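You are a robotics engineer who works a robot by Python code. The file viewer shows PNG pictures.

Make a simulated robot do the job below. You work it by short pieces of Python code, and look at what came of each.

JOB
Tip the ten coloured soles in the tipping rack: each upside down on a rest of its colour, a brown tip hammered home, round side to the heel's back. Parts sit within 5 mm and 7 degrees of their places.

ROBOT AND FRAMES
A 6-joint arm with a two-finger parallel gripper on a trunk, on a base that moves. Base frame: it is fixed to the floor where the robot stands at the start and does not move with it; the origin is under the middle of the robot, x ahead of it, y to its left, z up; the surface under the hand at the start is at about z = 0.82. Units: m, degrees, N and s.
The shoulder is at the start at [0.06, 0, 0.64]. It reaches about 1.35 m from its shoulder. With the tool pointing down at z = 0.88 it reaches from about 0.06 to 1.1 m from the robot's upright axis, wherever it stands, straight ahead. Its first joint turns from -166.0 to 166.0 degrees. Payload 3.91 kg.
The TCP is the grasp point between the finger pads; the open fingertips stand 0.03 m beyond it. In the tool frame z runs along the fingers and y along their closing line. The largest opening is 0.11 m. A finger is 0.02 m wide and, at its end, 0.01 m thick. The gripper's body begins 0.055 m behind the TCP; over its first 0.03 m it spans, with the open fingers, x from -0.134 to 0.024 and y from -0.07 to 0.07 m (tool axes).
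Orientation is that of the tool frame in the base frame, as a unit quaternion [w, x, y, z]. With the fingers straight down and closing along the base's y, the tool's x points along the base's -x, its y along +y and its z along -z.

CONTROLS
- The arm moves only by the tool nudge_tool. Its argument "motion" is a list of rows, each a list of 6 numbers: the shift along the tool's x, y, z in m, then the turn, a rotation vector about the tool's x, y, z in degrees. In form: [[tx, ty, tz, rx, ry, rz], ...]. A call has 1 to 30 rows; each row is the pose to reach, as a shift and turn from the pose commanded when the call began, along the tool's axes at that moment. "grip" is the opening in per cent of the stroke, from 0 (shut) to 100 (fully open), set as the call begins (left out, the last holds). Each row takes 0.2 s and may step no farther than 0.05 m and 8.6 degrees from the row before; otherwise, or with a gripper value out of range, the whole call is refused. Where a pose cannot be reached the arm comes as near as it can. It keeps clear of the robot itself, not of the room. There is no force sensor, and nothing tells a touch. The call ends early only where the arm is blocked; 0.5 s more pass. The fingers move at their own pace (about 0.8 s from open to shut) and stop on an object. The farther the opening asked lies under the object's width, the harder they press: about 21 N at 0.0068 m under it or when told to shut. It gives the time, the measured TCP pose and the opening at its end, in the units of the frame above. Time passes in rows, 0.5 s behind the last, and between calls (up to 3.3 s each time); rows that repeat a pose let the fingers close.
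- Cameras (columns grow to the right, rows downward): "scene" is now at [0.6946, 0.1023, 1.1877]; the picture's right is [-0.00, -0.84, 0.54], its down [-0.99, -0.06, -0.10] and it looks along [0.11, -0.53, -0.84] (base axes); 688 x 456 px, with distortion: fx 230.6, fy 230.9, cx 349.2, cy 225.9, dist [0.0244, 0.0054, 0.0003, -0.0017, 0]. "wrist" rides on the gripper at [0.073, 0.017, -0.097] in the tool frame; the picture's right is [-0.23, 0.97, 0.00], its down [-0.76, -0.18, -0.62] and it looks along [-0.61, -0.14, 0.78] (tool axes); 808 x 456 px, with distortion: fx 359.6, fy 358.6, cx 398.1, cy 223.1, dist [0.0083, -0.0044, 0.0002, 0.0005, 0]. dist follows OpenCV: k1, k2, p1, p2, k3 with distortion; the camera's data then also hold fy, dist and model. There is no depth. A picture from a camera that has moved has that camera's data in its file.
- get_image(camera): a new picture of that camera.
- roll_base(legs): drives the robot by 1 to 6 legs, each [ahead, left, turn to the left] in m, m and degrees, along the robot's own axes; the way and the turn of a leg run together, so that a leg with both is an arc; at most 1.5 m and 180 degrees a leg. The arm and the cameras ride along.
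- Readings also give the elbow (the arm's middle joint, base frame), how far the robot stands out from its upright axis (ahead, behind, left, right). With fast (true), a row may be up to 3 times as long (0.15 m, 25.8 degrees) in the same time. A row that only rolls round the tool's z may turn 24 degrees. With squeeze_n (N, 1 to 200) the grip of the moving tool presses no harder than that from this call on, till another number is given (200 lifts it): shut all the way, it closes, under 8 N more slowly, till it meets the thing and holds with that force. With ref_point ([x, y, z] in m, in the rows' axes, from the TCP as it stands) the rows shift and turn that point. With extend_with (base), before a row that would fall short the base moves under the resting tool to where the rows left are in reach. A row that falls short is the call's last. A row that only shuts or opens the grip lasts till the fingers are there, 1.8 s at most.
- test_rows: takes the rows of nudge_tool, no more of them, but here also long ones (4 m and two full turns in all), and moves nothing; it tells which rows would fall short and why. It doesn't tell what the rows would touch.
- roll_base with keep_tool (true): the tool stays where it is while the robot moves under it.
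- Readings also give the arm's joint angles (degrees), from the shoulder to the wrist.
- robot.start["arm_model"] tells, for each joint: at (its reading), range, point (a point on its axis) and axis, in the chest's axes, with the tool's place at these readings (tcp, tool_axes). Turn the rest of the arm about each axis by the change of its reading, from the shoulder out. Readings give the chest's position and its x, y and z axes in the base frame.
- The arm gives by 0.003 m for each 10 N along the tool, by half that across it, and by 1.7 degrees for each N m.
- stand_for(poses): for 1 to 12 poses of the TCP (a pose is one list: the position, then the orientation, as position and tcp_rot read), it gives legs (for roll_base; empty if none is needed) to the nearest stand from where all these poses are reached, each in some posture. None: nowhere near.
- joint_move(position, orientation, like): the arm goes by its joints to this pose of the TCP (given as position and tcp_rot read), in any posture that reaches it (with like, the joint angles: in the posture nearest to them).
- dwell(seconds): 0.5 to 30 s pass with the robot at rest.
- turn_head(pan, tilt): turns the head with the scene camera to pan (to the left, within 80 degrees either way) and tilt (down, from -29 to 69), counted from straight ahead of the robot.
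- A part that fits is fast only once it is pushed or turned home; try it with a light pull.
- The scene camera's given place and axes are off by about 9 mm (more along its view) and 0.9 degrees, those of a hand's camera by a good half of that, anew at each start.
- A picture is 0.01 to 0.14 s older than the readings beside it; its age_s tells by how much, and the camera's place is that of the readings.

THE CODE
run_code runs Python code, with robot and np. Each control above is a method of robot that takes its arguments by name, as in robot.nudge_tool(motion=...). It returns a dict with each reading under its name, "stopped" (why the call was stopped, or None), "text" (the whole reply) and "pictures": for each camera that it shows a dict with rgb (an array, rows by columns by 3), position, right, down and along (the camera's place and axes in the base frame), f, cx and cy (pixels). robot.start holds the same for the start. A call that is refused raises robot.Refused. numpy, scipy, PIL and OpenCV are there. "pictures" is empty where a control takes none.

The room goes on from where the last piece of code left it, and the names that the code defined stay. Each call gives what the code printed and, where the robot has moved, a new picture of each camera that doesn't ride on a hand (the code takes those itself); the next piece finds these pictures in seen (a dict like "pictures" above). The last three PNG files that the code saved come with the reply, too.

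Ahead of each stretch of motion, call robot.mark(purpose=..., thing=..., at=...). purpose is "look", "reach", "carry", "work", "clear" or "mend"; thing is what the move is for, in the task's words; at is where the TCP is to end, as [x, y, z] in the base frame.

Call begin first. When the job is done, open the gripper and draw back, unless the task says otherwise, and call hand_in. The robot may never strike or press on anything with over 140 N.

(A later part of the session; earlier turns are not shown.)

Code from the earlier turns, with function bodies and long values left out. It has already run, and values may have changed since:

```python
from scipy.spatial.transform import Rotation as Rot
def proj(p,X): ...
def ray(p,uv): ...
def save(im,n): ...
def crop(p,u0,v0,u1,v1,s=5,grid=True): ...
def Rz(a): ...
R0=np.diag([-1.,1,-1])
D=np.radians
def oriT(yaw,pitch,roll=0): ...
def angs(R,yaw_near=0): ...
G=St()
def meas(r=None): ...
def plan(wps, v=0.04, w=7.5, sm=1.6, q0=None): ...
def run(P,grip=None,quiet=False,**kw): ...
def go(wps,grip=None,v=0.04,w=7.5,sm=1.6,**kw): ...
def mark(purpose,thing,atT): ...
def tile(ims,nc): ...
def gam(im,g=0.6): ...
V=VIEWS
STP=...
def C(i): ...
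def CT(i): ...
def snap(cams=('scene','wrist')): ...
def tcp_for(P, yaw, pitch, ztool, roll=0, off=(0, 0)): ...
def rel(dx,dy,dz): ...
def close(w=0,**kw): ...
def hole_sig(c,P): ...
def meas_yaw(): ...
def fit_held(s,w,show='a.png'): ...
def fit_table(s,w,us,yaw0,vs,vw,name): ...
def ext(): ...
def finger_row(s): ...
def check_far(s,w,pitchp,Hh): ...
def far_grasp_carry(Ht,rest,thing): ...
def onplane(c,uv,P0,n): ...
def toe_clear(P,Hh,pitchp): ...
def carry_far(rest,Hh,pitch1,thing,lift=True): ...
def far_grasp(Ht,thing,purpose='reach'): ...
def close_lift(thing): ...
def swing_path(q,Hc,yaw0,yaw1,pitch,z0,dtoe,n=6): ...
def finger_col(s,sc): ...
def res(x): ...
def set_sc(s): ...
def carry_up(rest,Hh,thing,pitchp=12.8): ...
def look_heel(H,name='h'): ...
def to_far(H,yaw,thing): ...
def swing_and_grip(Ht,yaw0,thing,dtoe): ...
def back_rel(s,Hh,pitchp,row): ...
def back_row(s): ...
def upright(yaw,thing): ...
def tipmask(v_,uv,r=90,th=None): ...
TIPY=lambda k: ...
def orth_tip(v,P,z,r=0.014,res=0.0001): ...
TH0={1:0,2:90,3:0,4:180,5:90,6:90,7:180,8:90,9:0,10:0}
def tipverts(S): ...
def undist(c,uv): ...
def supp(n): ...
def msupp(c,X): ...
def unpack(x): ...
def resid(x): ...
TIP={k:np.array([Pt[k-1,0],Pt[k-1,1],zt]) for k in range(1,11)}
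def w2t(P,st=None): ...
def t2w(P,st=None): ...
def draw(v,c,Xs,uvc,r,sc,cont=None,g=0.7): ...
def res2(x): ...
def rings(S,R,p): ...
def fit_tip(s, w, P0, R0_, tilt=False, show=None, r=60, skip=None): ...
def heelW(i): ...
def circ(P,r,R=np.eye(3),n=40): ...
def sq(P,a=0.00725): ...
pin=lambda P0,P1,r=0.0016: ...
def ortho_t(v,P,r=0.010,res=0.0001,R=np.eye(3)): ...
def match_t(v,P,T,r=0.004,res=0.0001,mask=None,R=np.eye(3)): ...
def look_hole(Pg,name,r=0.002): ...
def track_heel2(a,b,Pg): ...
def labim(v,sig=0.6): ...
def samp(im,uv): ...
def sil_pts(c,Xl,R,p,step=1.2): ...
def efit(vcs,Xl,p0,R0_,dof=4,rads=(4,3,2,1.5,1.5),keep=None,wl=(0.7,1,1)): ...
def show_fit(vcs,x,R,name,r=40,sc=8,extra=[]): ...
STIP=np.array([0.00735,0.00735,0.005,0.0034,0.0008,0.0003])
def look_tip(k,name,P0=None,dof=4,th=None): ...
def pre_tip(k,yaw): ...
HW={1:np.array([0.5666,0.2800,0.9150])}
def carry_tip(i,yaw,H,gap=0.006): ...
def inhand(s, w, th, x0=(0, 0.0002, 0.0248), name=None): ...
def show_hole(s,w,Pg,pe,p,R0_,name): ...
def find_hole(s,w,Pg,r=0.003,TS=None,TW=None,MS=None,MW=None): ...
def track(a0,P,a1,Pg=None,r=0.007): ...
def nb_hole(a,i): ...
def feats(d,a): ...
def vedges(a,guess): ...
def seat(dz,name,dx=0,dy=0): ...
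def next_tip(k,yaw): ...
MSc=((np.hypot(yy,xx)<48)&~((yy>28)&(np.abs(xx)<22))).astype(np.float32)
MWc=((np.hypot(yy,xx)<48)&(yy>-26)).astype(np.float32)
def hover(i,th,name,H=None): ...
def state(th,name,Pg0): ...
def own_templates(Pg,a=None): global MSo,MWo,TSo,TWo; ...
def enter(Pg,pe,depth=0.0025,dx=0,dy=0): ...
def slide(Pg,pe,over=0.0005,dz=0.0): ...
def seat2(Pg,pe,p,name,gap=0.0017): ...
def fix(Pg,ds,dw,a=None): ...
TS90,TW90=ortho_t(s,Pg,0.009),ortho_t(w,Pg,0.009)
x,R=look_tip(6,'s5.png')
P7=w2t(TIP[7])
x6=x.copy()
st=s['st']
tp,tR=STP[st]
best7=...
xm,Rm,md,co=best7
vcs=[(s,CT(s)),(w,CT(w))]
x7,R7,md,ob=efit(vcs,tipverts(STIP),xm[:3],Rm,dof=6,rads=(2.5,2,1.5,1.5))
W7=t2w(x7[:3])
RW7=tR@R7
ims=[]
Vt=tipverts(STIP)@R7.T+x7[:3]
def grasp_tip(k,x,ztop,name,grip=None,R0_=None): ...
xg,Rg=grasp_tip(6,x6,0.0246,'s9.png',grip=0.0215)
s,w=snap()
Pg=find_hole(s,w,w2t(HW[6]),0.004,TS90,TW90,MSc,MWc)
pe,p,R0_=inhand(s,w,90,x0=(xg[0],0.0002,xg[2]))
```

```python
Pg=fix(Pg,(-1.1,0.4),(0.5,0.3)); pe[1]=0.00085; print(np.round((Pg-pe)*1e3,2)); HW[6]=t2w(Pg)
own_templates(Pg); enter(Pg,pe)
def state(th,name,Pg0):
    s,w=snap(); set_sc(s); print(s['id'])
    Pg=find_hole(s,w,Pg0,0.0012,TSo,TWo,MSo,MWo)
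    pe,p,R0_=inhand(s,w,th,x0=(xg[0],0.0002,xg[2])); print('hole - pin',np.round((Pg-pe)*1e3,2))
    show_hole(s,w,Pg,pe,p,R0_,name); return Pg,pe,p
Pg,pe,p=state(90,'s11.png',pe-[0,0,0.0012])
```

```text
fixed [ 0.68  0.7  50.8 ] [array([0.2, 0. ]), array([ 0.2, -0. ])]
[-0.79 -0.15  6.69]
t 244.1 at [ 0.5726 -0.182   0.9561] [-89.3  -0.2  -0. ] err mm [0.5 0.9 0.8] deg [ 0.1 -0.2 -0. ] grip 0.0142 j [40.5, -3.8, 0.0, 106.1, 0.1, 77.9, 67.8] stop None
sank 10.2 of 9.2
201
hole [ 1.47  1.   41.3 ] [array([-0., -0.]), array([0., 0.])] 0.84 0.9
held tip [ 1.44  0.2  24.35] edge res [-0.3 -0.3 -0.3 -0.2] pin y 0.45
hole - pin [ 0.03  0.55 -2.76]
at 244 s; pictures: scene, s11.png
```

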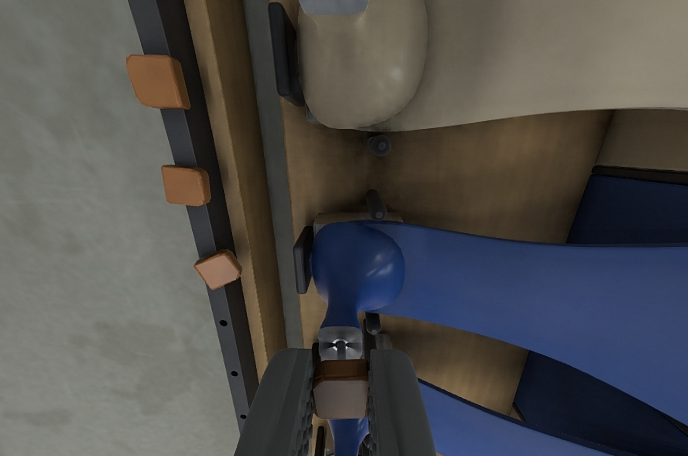

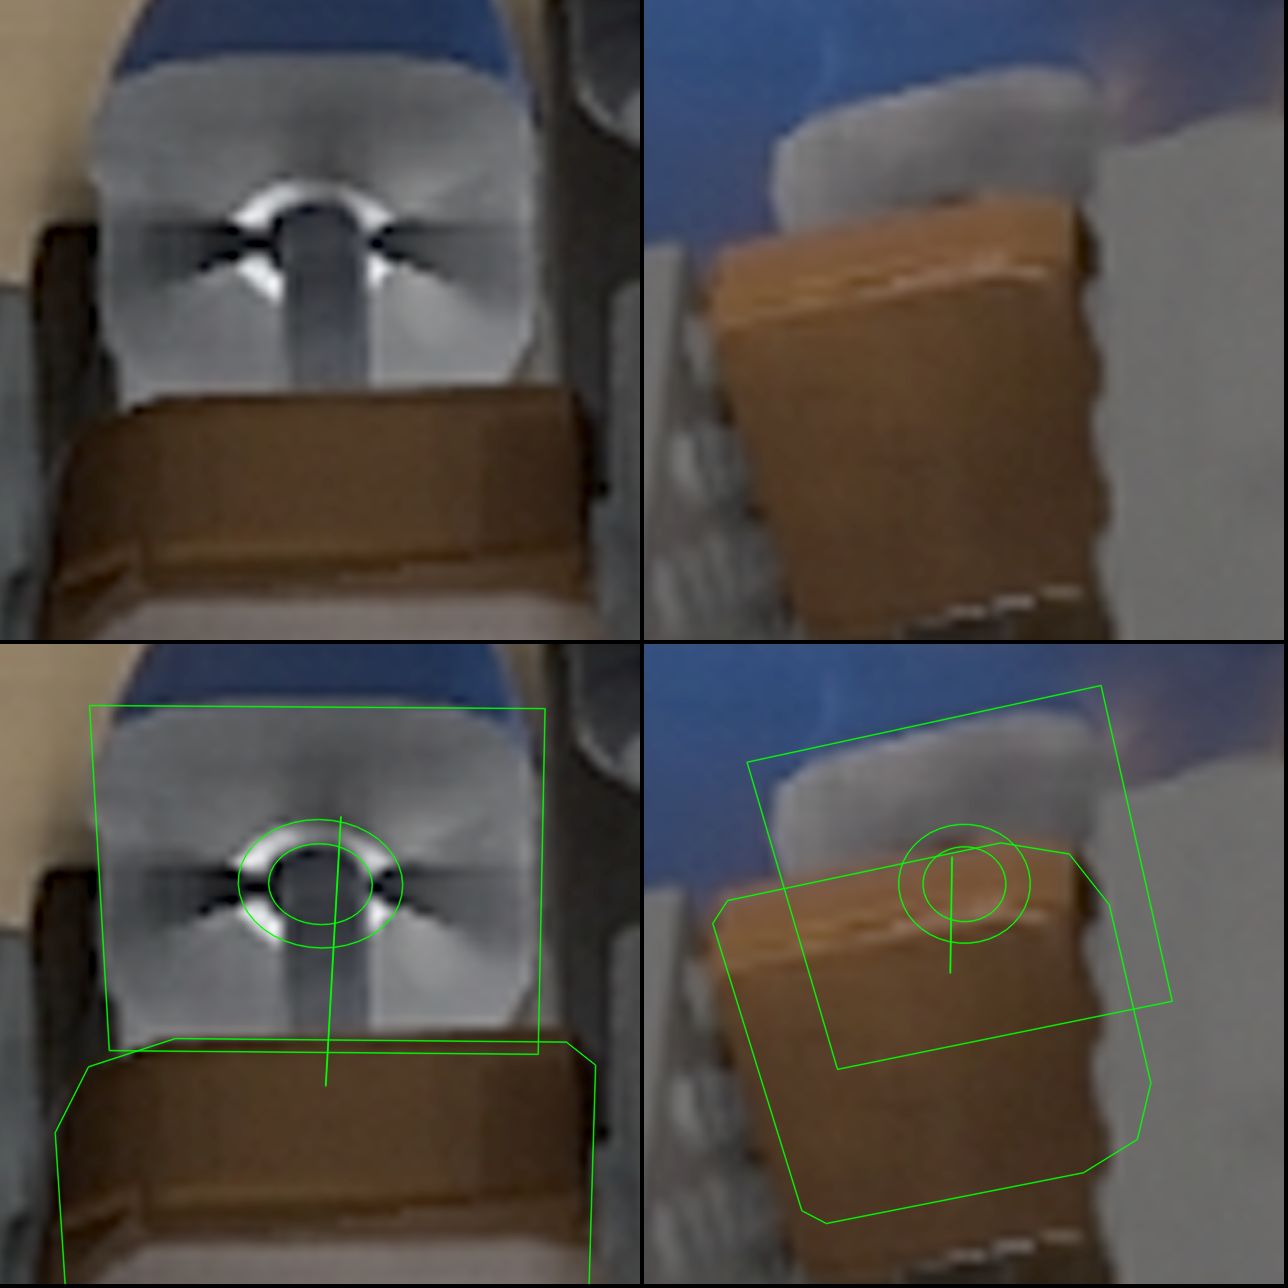

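```python
seat2(Pg,pe,p,'s12.png')
cw=CT(132)
save(gam(crop(V[132],400,120,560,320,5),0.7),'s13.png')
def onx(c,uv,x0):
    d=ray(c,uv); return c['position']+d*((x0-c['position'][0])/d[:,0])[:,None]
print(np.round(onx(cw,[[427,142],[450,138],[462,160],[465,177],[478,177],[486,205],[500,245],[513,283],[524,287],[447,302]],0.01)*1e3,1))
# refine tip 7 with the later views
for a in (199,201):
    tp,tR=STP[V[a]['st']]; c=CT(a)
    xx_,RR,md,ob=efit([(V[a],c)],tipverts(STIP),w2t(W7,V[a]['st']),tR.T@RW7,dof=3,rads=(5,4,3,2)); 
    xx_,RR,md,ob=efit([(V[a],c)],tipverts(STIP),xx_[:3],RR,dof=6,rads=(2,1.5,1.5)); print(a,t2w(xx_[:3],V[a]['st']),md,'\n',np.round(tR@RR,3))
show_fit([(V[a],c)],xx_,RR,'s14.png',r=45,sc=10,extra=[np.array([xx_[:3],xx_[:3]-RR[:,2]*0.0197])])
```

```text
t 245.0 at [ 0.5719 -0.1826  0.9455] [-89.3  -0.1  -0.2] err mm [-0.7  0.3  0.1] deg [ 0.1 -0.1 -0.2] grip 0.0142 j [40.5, -3.6, 0.0, 107.0, 0.2, 76.8, 67.7] stop None
sank 10.6 of 9.9
[[ 10.   14.4  28.5]
 [ 10.   22.7  27.8]
 [ 10.   24.6  10.5]
 [ 10.   24.    0.2]
 [ 10.   27.6  -1.2]
 [ 10.   27.3 -15.3]
 [ 10.   27.4 -31.1]
 [ 10.   27.5 -42.7]
 [ 10.   29.3 -44.1]
 [ 10.   13.8 -45. ]]
199 [ 0.6294 -0.1872  0.8831] 0.1613011051538526 
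 [[-0.887  0.358 -0.292]
 [-0.369 -0.929 -0.017]
 [-0.278  0.093  0.956]]
201 [ 0.63   -0.1876  0.8824] 0.19618748191300547 
 [[-0.887  0.349 -0.302]
 [-0.357 -0.934 -0.031]
 [-0.293  0.081  0.953]]
at 245 s; pictures: scene, s12.png, s13.png, s14.png
```

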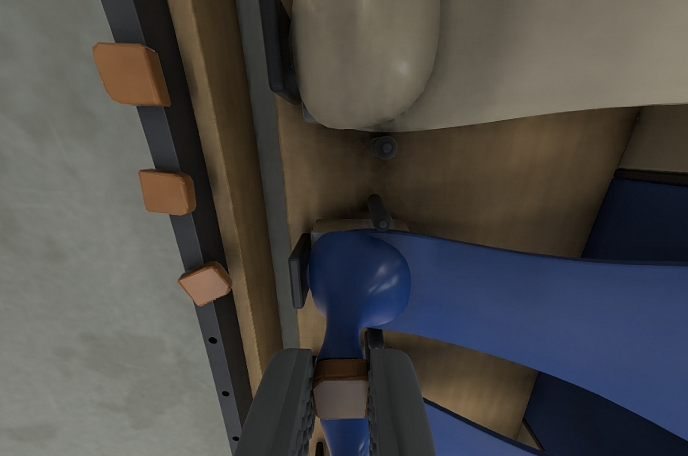

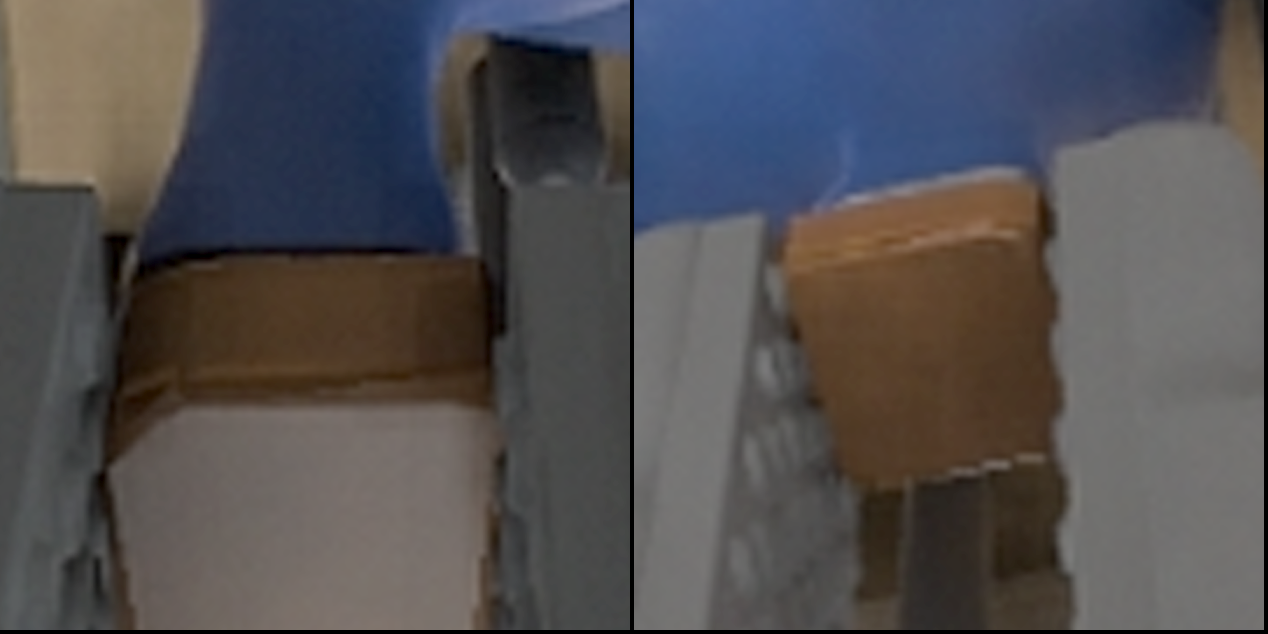

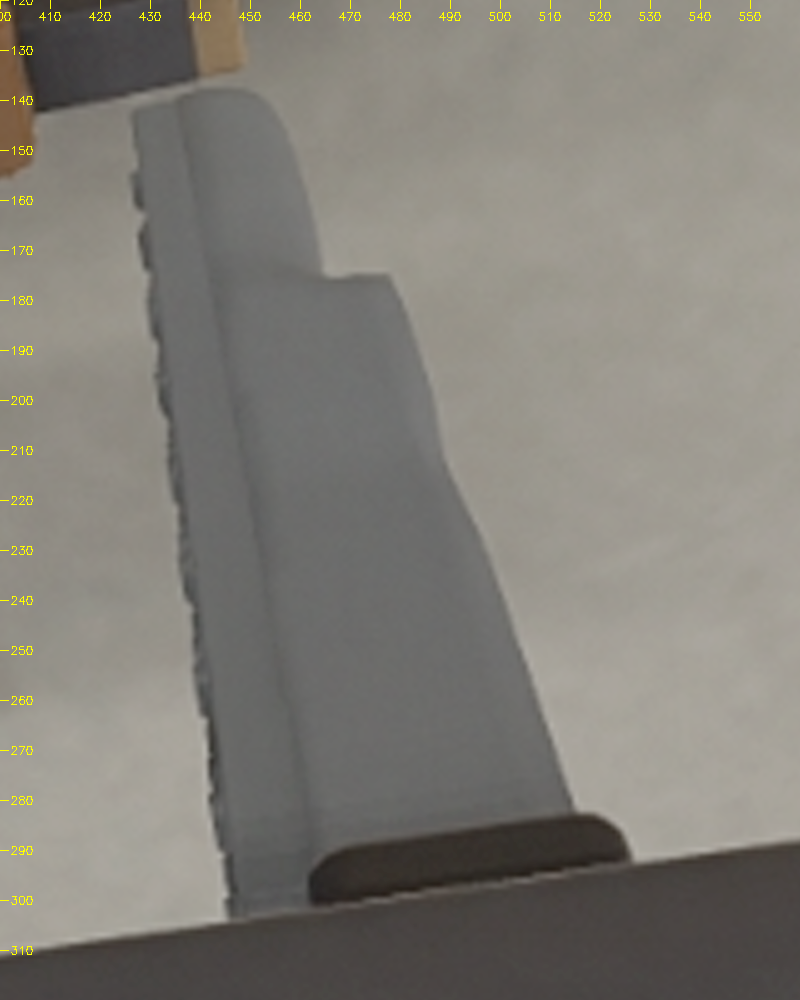

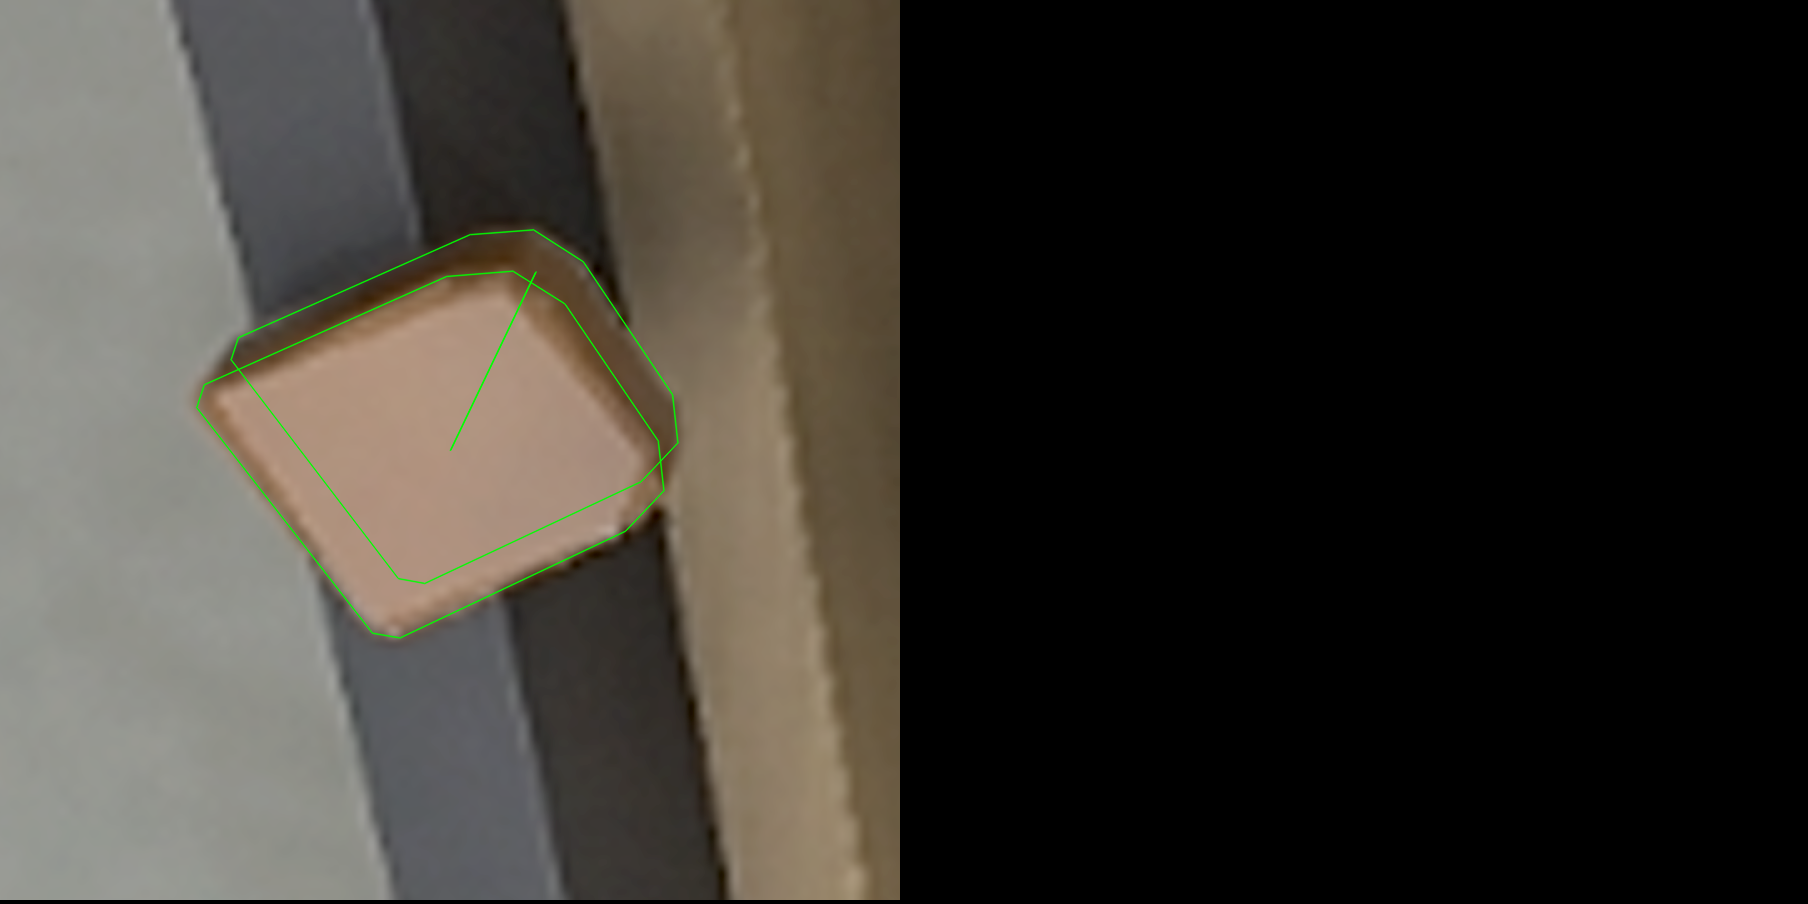

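```python
RW7m=Rot.from_matrix(np.array([RW7,RW7,tR@RR])).mean().as_matrix(); W7m=np.array([0.6297,-0.1873,0.882])
Rh=RW7m@Rz(D(-270))@R0; a7=angs(Rh,-69); print(a7)
pre=tcp_for(W7m,a7[0],a7[1],0.044,roll=a7[2]); print(pre)
def hand_pts(g):
    P=[]
    for sg in (1,-1):
        for z in np.arange(-0.055,0.0301,0.004):
            for x_ in (-0.01,-0.005,0,0.005,0.01):
                for y in (g/2,g/2+(0.0115 if z>0.001 else 0.0148)): P.append([x_,sg*y,z])
    for x_ in np.arange(-0.024,0.0241,0.006):
        for y in np.arange(-0.07,0.0701,0.005): P.append([x_,y,-0.055])
    for x_ in np.arange(-0.118,-0.049,0.005):
        for y in np.arange(-0.034,0.0341,0.004): P.append([x_,y,-0.012+min(0,(x_+0.07))*0.9])
    return np.array(P)
def heel_clear(Q,g,idx=range(1,11)):
    out=[]; HP=hand_pts(g)
    for q in Q:
        X=HP@oriT(*q[3:6]).T+q[:3]; m=9
        for i in idx:
            H=HW.get(i,heelW(i)); d=np.abs(X-[H[0],H[1],0.90])-[0.0076,0.0076,0.021]; m=min(m,np.linalg.norm(np.maximum(d,0),axis=1).min())
        out.append(m)
    return np.round(np.array(out)*1e3)
q=G.q.copy(); pre2=tcp_for(W7m,a7[0],a7[1],0.058,roll=a7[2])
wps=[np.r_[q[:2],q[2]+0.02,q[3:],0.02],np.r_[0.618,pre[1],0.962,(q[3:]+2*pre[3:])/3],pre2+[0.003,0,0,0,0,0],np.r_[pre,0.015]]
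P=plan(wps,sm=1.3); print(len(P),heel_clear(P,0.024)); print(heel_clear([tcp_for(W7m,a7[0],a7[1],0.023,roll=a7[2])],0.024))
```

```text
[-69.4456   4.9581  14.1852]
[  0.6183  -0.1876   0.9245 -69.4456   4.9581  14.1852]
7 [ 5. 13. 11. 14. 17. 10.  9.]
[9.]
at 245 s; pictures: none, as the robot has not moved
```

```python
mark('reach','brown tip',tcp_for(W7m,a7[0],a7[1],0.023,roll=a7[2]))
run(np.r_[np.tile(q,(2,1)),P],grip=0.024)
s,w=snap(); set_sc(s); tp,tR=meas(); vcs=[(s,CT(s)),(w,CT(w))]
x7,R7,md,ob=efit(vcs,tipverts(STIP),w2t(W7m),tR.T@RW7m,dof=3,rads=(6,5,4,3,2))
x7,R7,md,ob=efit(vcs,tipverts(STIP),x7[:3],R7,dof=6,rads=(3,2,1.5,1.5)); print(s['id'],np.round(x7[:3]*1e3,2),x7[3:],md,'\n',np.round(R7,3))
show_fit(vcs,x7,R7,'u1.png',r=45,sc=7,extra=[np.array([x7[:3],x7[:3]-R7[:,2]*0.0197])]); save(tile([s['rgb'],w['rgb']],2),'u2.png')
```

```text
t 247.6 at [ 0.6176 -0.1868  0.9251] [-69.5   4.8  14.2] err mm [-0.7  0.8  0.6] deg [-0.  -0.1 -0. ] grip 0.0242 j [41.3, -3.7, 0.0, 110.0, 7.2, 60.0, 43.8] stop None
205 [-0.17 -0.43 45.44] [-0.1324 -0.9651  0.5616] 0.17962392547766898 
 [[ 0.001 -1.    -0.015]
 [-1.    -0.001 -0.01 ]
 [ 0.01   0.015 -1.   ]]
at 248 s; pictures: scene, u1.png, u2.png
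```

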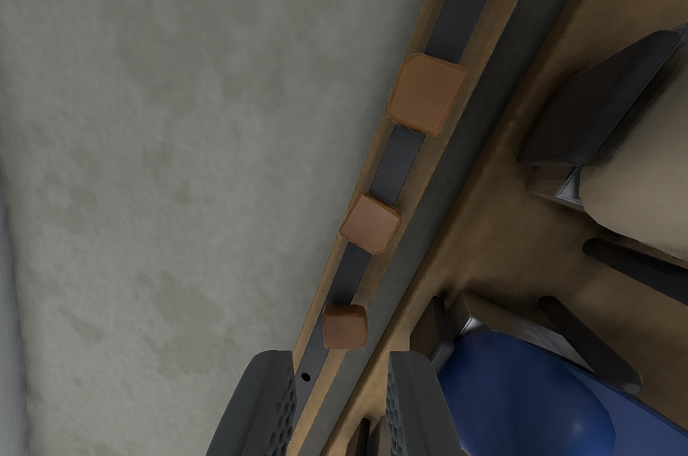

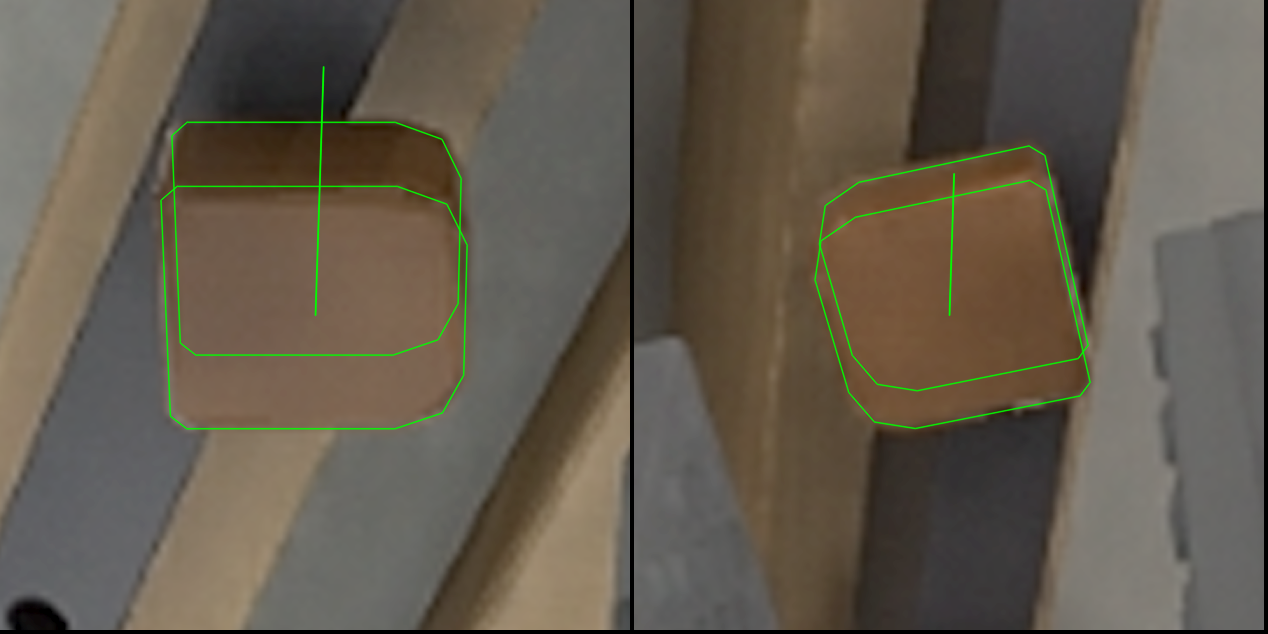

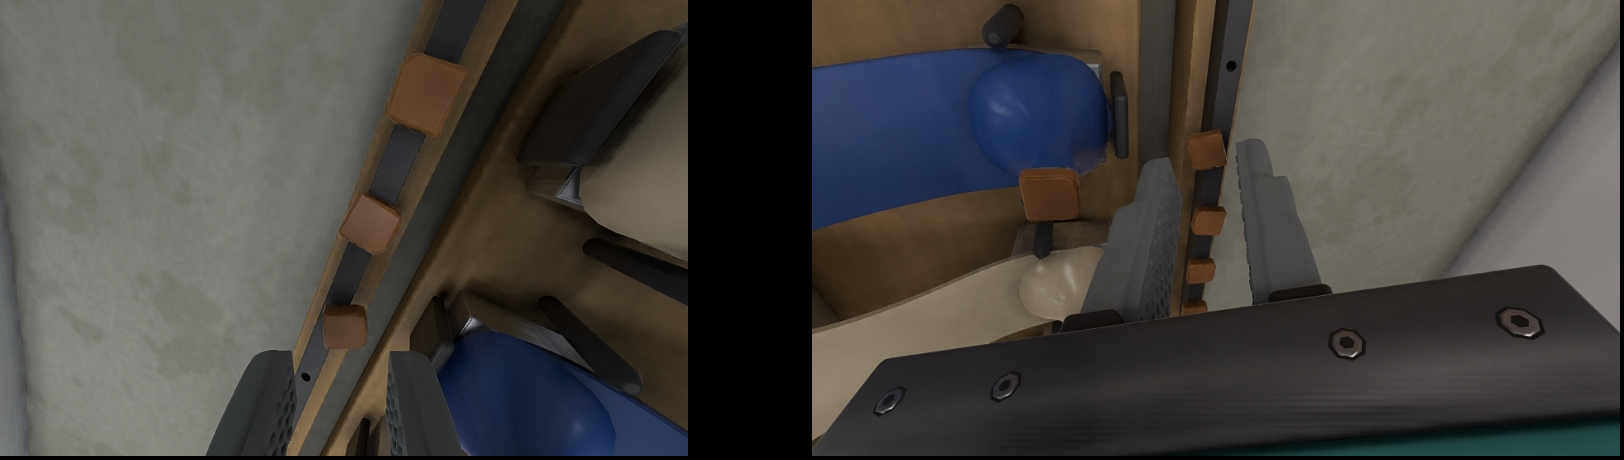

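```python
xg,Rg=grasp_tip(7,x7,0.0238,'u3.png',R0_=R7)
tgt=rel(0,0,-0.024); mark('carry','brown tip',tgt)
go([tgt],v=0.01,sm=1.0)
s,w=snap(); set_sc(s); pe,p,R0_=inhand(s,w,-90,x0=(xg[0],0.0002,xg[2]))
save(tile([draw(v,CT(v),[np.array([pe,pe-[0,0,0.01]])]+rings(STIP,R0_,p)[2:],proj(CT(v),np.array([0,0,0.036])),65,5) for v in (s,w)],2),'u4.png')
```

```text
t 248.5 at [ 0.6232 -0.1855  0.904 ] [-69.5   4.8  14.2] err mm [-0.3  2.3  0.5] deg [-0.  -0.1 -0. ] grip 0.0242 j [41.1, -2.8, 0.0, 111.3, 7.3, 57.8, 43.7] stop None
207 before closing [ 0.14  0.05 23.99] [0.4] 0.26
t 249.1 at [ 0.6231 -0.1856  0.9038] [-69.5   4.8  14.2] err mm [-0.3  2.3  0.3] deg [-0.  -0.1 -0. ] grip 0.014 j [41.1, -2.8, 0.0, 111.3, 7.3, 57.8, 43.7] stop None
t 250.4 at [ 0.6182 -0.1863  0.9277] [-69.5   4.8  14.2] err mm [1.  1.8 1.1] deg [-0.  -0.2  0.1] grip 0.0 j [41.4, -3.8, 0.0, 109.9, 7.2, 60.3, 43.8] stop None
held tip [ 2.34  0.2  25.09] edge res [0.1 0.5 0.3 0.3] pin y 0.85
at 250 s; pictures: scene, u3.png, u4.png
```

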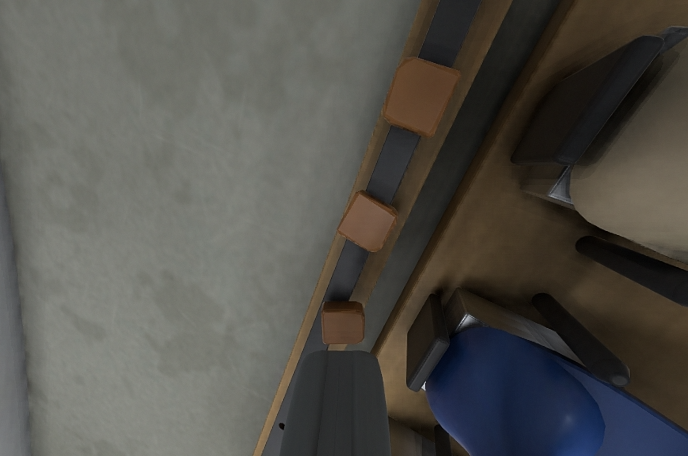

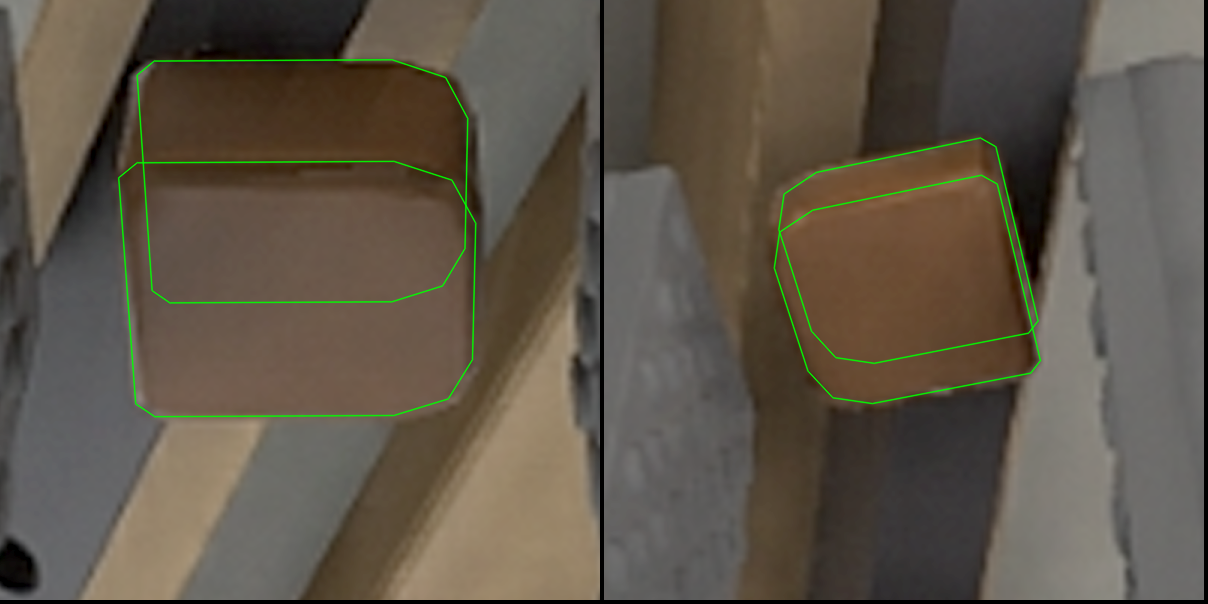

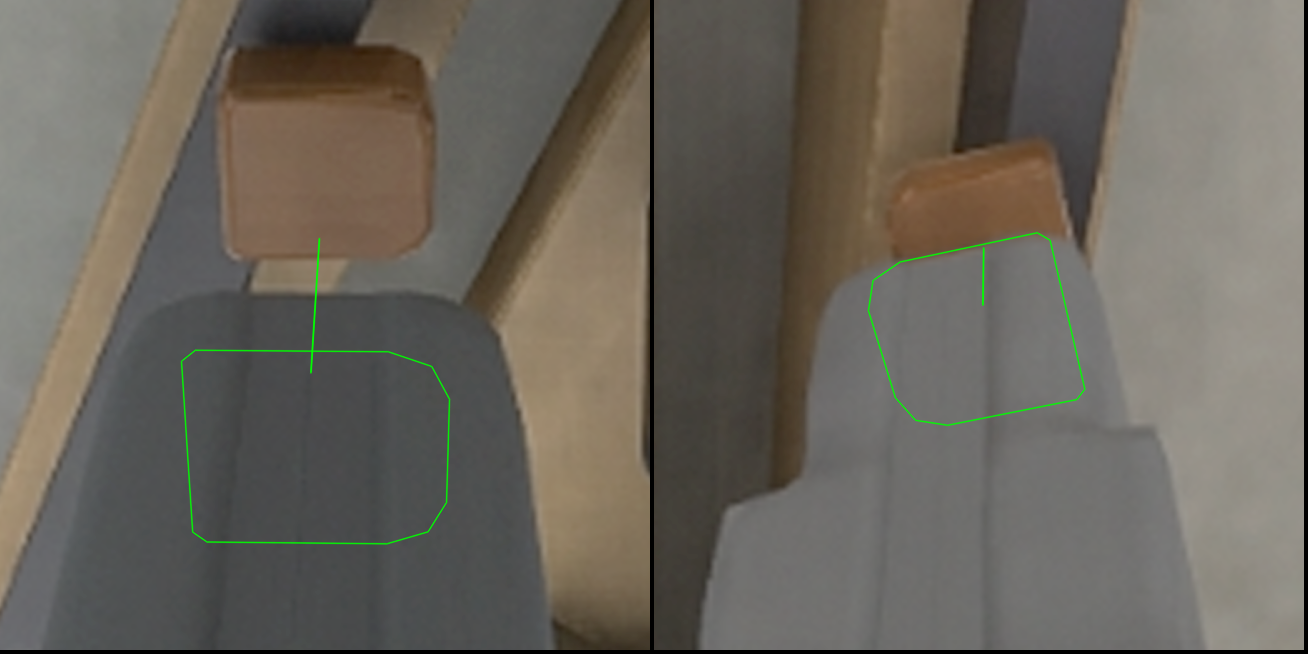

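```python
def strip_frame(a,ks=(8,9)):
    tp,tR=STP[V[a]['st']]; vc=[(V[a],CT(a)),(V[a+1],CT(a+1))]; out={}
    for k in ks:
        vv=vc if a!=209 else vc[:1]
        x_,R_,md,ob=efit(vv,tipverts(STIP),w2t(TIP[k],V[a]['st']),tR.T@Rz(D(TH0[k]+0.6)),dof=4,rads=(8,6,4,3,2,1.5)); out[k]=x_; print(a,k,np.round(x_[:3]*1e3,2),round(x_[3],1),round(md,2),t2w(x_[:3],V[a]['st']))
    return out
o5=strip_frame(205); o9=strip_frame(209)
vc=[(V[209],CT(209)),(V[210],CT(210))]
keep=lambda v,Pl:np.ones(len(Pl),bool) if v['id']==209 else ((Pl@R7.T)[:,0]>0.002)
x9,R9,md,ob=efit(vc,tipverts(STIP),np.array([-0.0005,0.0005,0.048]),R7,dof=3,rads=(6,4,3,2),keep=keep)
x9,R9,md,ob=efit(vc,tipverts(STIP),x9[:3],R7,dof=6,rads=(2,1.5,1.5),keep=keep); print(np.round(x9[:3]*1e3,2),x9[3:],md)
for k in (8,9): print(k,np.round((x7[:3]-o5[k][:3])*1e3,2),np.round((x9[:3]-o9[k][:3])*1e3,2))
show_fit(vc,x9,R9,'u5.png',r=45,sc=7)
# views that show the pin in the strip's wall
ims=[]
for a in (69,71,77,196,198,201,203,206):
    c=C(a); ims.append(draw(V[a],c,[],proj(c,W7m-[0,0,0.006]),32,6,g=0.45))
save(tile(ims,4),'u6.png')
```

```text
205 8 [-37.94  -7.61  46.45] -7.0 0.33 [ 0.6359 -0.2245  0.8816]
205 9 [-72.15 -19.96  46.6 ] 0.1 0.26 [ 0.6368 -0.2609  0.8813]
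209 8 [-35.73  -9.92  50.57] -0.3 0.17 [ 0.6349 -0.2226  0.8794]
209 9 [-70.95 -22.    47.6 ] 0.0 0.09 [ 0.6355 -0.2599  0.8822]
[ 0.07  0.32 47.69] [-0.3021 -0.8449  0.3234] 0.1663962490241439
8 [37.76  7.18 -1.01] [35.8  10.24 -2.88]
9 [71.97 19.53 -1.15] [71.02 22.31  0.1 ]
at 250 s; pictures: u5.png, u6.png
```

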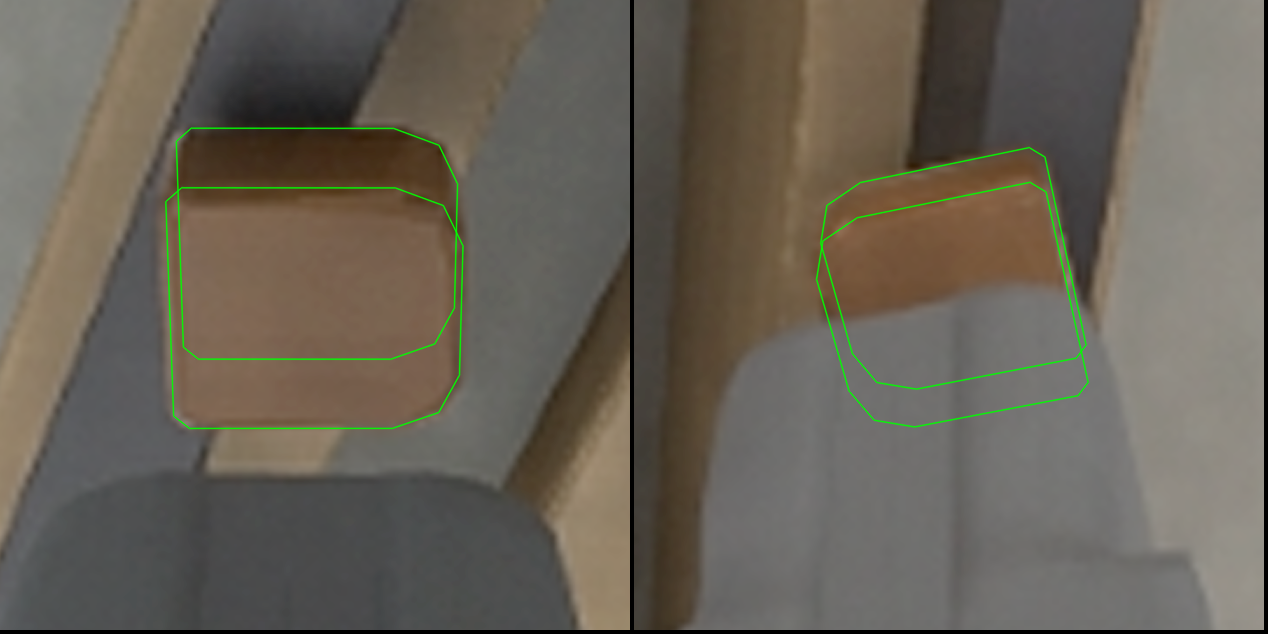

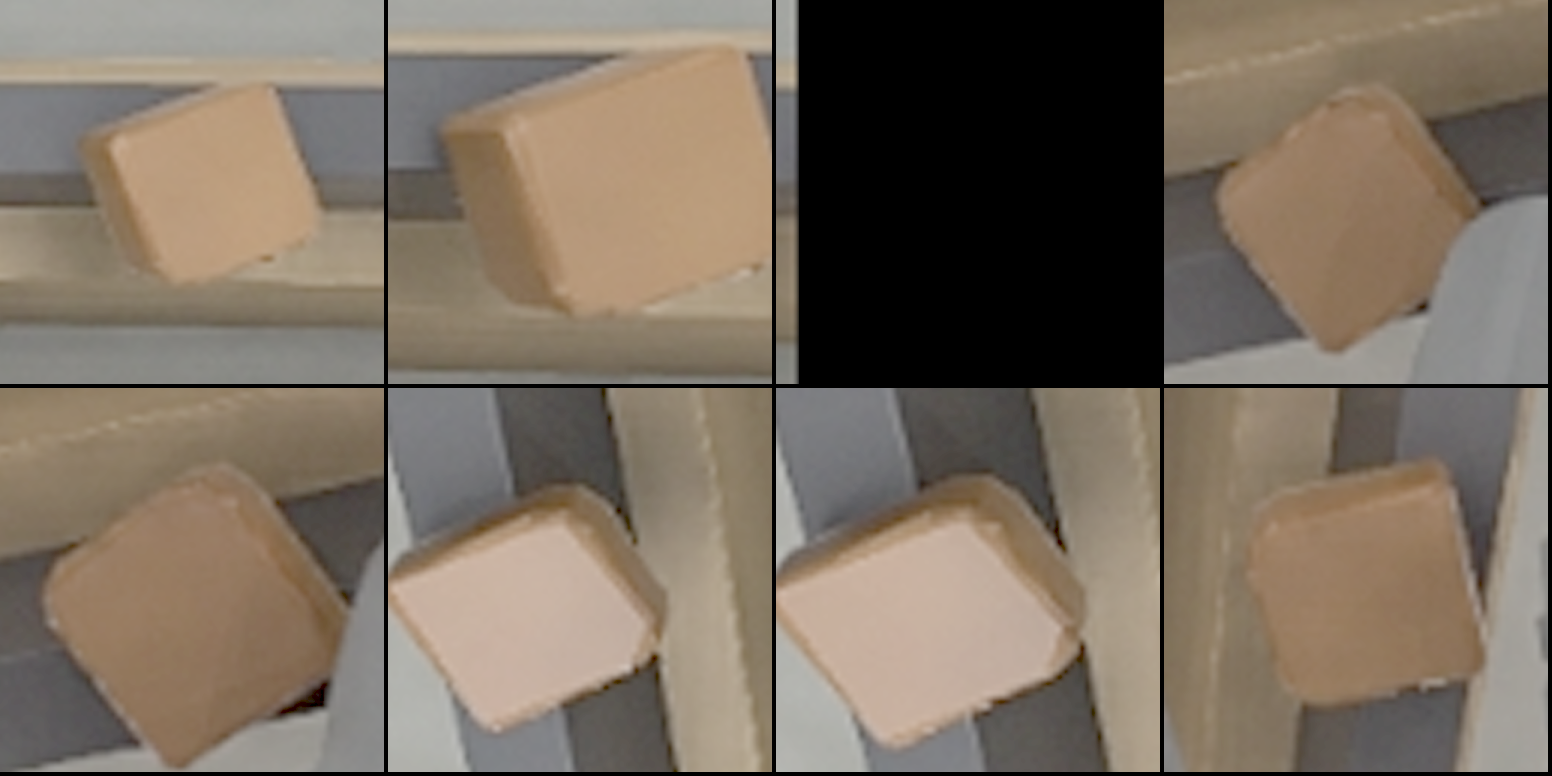

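```python
def relR(dx=0,dy=0,dz=0,rx=0,ry=0,rz=0,q=None):
    q=G.q if q is None else q; Ra=oriT(*q[3:6]); Rn=Ra@Rot.from_rotvec([rx,ry,rz],degrees=True).as_matrix()
    return np.r_[q[:3]+Ra@np.array([dx,dy,dz]),angs(Rn,q[3]-rz)]
tgt=rel(x9[0],x9[1]-0.0002,x9[2]-0.024); mark('mend','brown tip',tgt)
q=G.q.copy(); P=plan([rel(x9[0],x9[1]-0.0002,0.006),tgt],v=0.008,sm=1.0)
run(np.r_[[rel(0,0,0.002)],P[0:]],grip=0.024)
s,w=snap(); set_sc(s); vcs=[(s,CT(s)),(w,CT(w))]
xg,Rg,md,ob=efit(vcs,tipverts(STIP),np.array([0,0.0002,0.024]),R7,rads=(5,4,3,2,1.5,1.5)); print(s['id'],np.round(xg[:3]*1e3,2),xg[3],md)
assert abs(xg[1])<0.0015 and abs(xg[0])<0.002 and abs(xg[2]-0.024)<0.0013
close(); q7=G.q.copy(); m7=meas()
P=[relR(dz=-0.004)]+[relR(dz=-0.004,rz=a) for a in (-20,-40,-20,0,-20,-40,-20,0)]
print(heel_clear(P,0.015)); run(P)
print('rose',np.round(m7[1].T@(meas()[0]-m7[0])*1e3,1))
s,w=snap(); set_sc(s); pe,p,R0_=inhand(s,w,-90,x0=(xg[0],0.0002,xg[2]))
save(tile([draw(v,CT(v),rings(STIP,R0_,p)[2:],proj(CT(v),np.array([0,0,0.03])),65,5,g=0.55) for v in (s,w)],2),'u7.png')
```

```text
t 251.7 at [ 0.6234 -0.1869  0.9035] [-69.5   4.8  14.1] err mm [ 0.   0.8 -0.3] deg [-0.  -0.2 -0.1] grip 0.0238 j [41.1, -2.7, 0.0, 111.3, 7.3, 58.0, 43.7] stop None
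211 [-0.13  0.13 24.  ] -0.07540344215831668 0.2811694418838788
t 252.2 at [ 0.6234 -0.1869  0.9034] [-69.5   4.8  14.1] err mm [ 0.   0.8 -0.4] deg [-0.  -0.2 -0.1] grip 0.014 j [41.1, -2.7, 0.0, 111.3, 7.3, 58.0, 43.7] stop None
[13. 16. 23. 16. 13. 16. 23. 16. 13.]
t 254.6 at [ 0.6227 -0.186   0.9051] [-69.5   4.7  14. ] err mm [ 0.3  1.8 -2.5] deg [-0.  -0.3 -0.2] grip 0.014 j [41.2, -2.9, 0.0, 111.2, 7.3, 58.1, 43.4] stop None
rose [ 1.   0.1 -1.8]
held tip [-0.22  0.2  24.59] edge res [ 0.1  0.1 -0.1 -0.4] pin y -1.1
at 255 s; pictures: scene, u7.png
```

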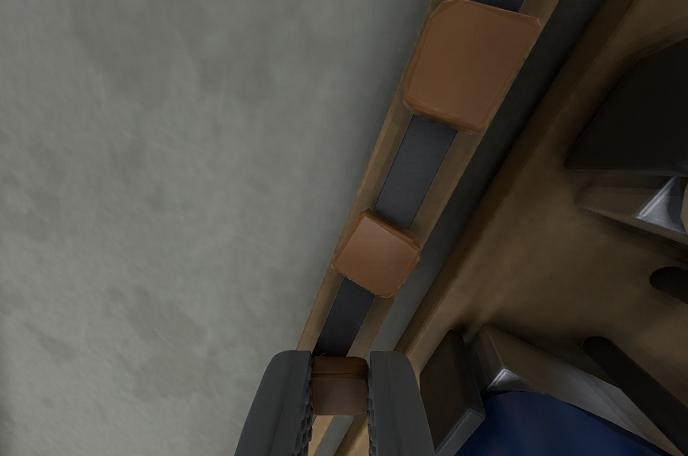

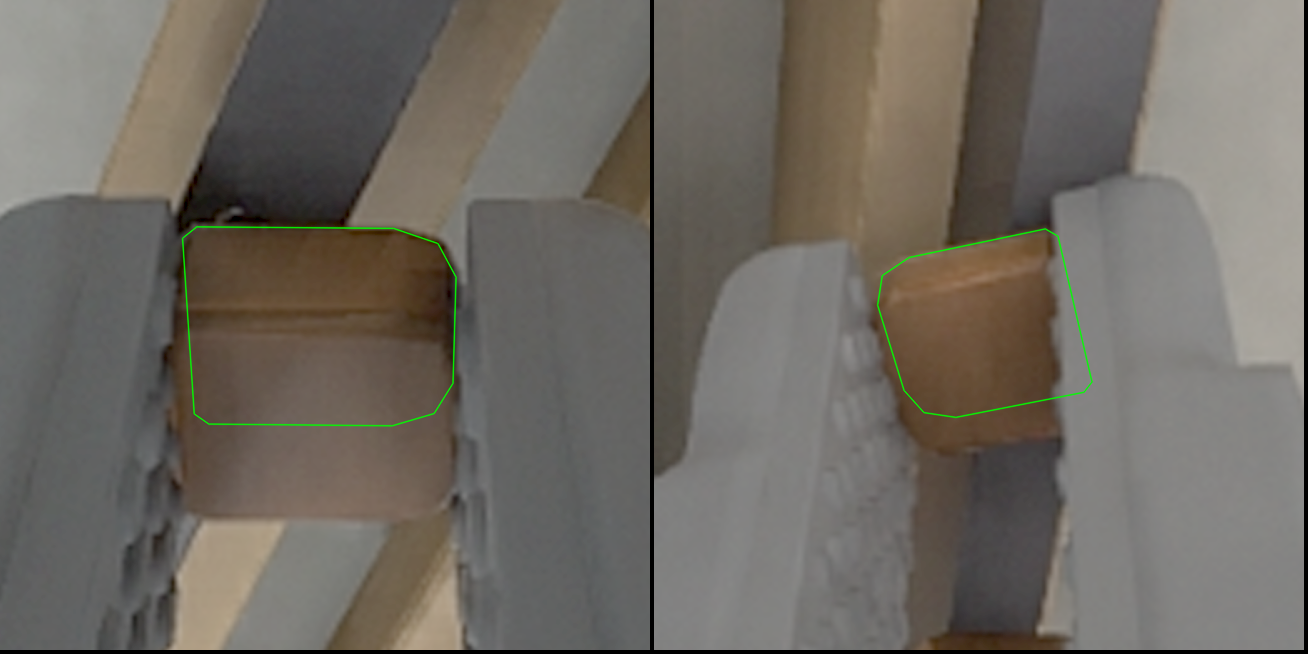

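```python
def ref8(a,P=None):
    tp,tR=STP[V[a]['st']]; vc=[(V[a],CT(a)),(V[a+1],CT(a+1))]
    x_,R_,md,ob=efit(vc,tipverts(STIP),w2t([0.6359,-0.2245,0.8816],V[a]['st']) if P is None else P,tR.T@Rz(D(90.6-7)),dof=4,rads=(8,6,4,3,2,1.5)); print(a,'tip 8',np.round(x_[:3]*1e3,2),round(x_[3],1),round(md,2)); return x_,R_,vc
r0=ref8(211); r1=ref8(213); print(np.round((r1[0]-r0[0])[:3]*1e3,2))
show_fit(r1[2],r1[0],r1[1],'u8.png',r=55,sc=5)
```

```text
211 tip 8 [-38.3   -7.5   25.04] 1.8 0.27
213 tip 8 [-38.51  -7.76  25.77] 2.5 0.31
[-0.21 -0.26  0.73]
at 255 s; pictures: u8.png
```

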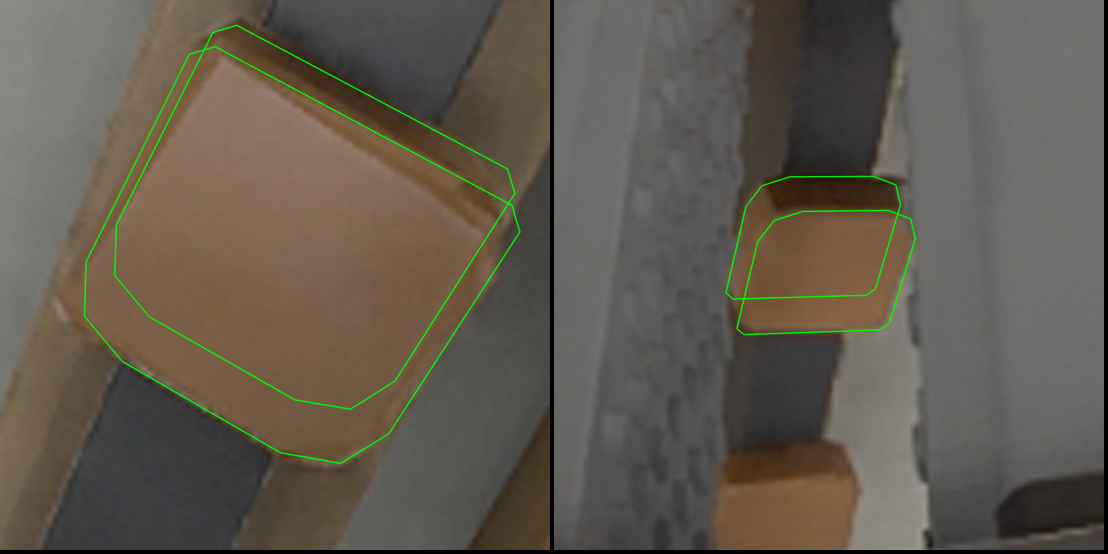

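```python
run([relR(dz=-0.0015),relR(dz=-0.0015,rz=-20),relR(dz=-0.0015,rz=-40)])
s,w=snap(); set_sc(s); print(s['id']); pe,p,R0_=inhand(s,w,-90,x0=(xg[0],0.0002,xg[2]))
save(tile([draw(v,CT(v),rings(STIP,R0_,p)[2:],proj(CT(v),np.array([0,0,0.03])),65,5,g=0.55) for v in (s,w)],2),'u9.png')
```

```text
t 255.7 at [ 0.6224 -0.1862  0.9051] [-29.9  12.6   7.8] err mm [ 0.4  1.6 -4. ] deg [-0.2 -0.3  0. ] grip 0.014 j [41.2, -2.9, 0.0, 111.3, 7.2, 58.0, 3.7] stop None
215
held tip [-0.21  0.2  24.6 ] edge res [-0.1 -0.2 -0.2 -0.1] pin y -0.8
at 256 s; pictures: scene, u9.png
```

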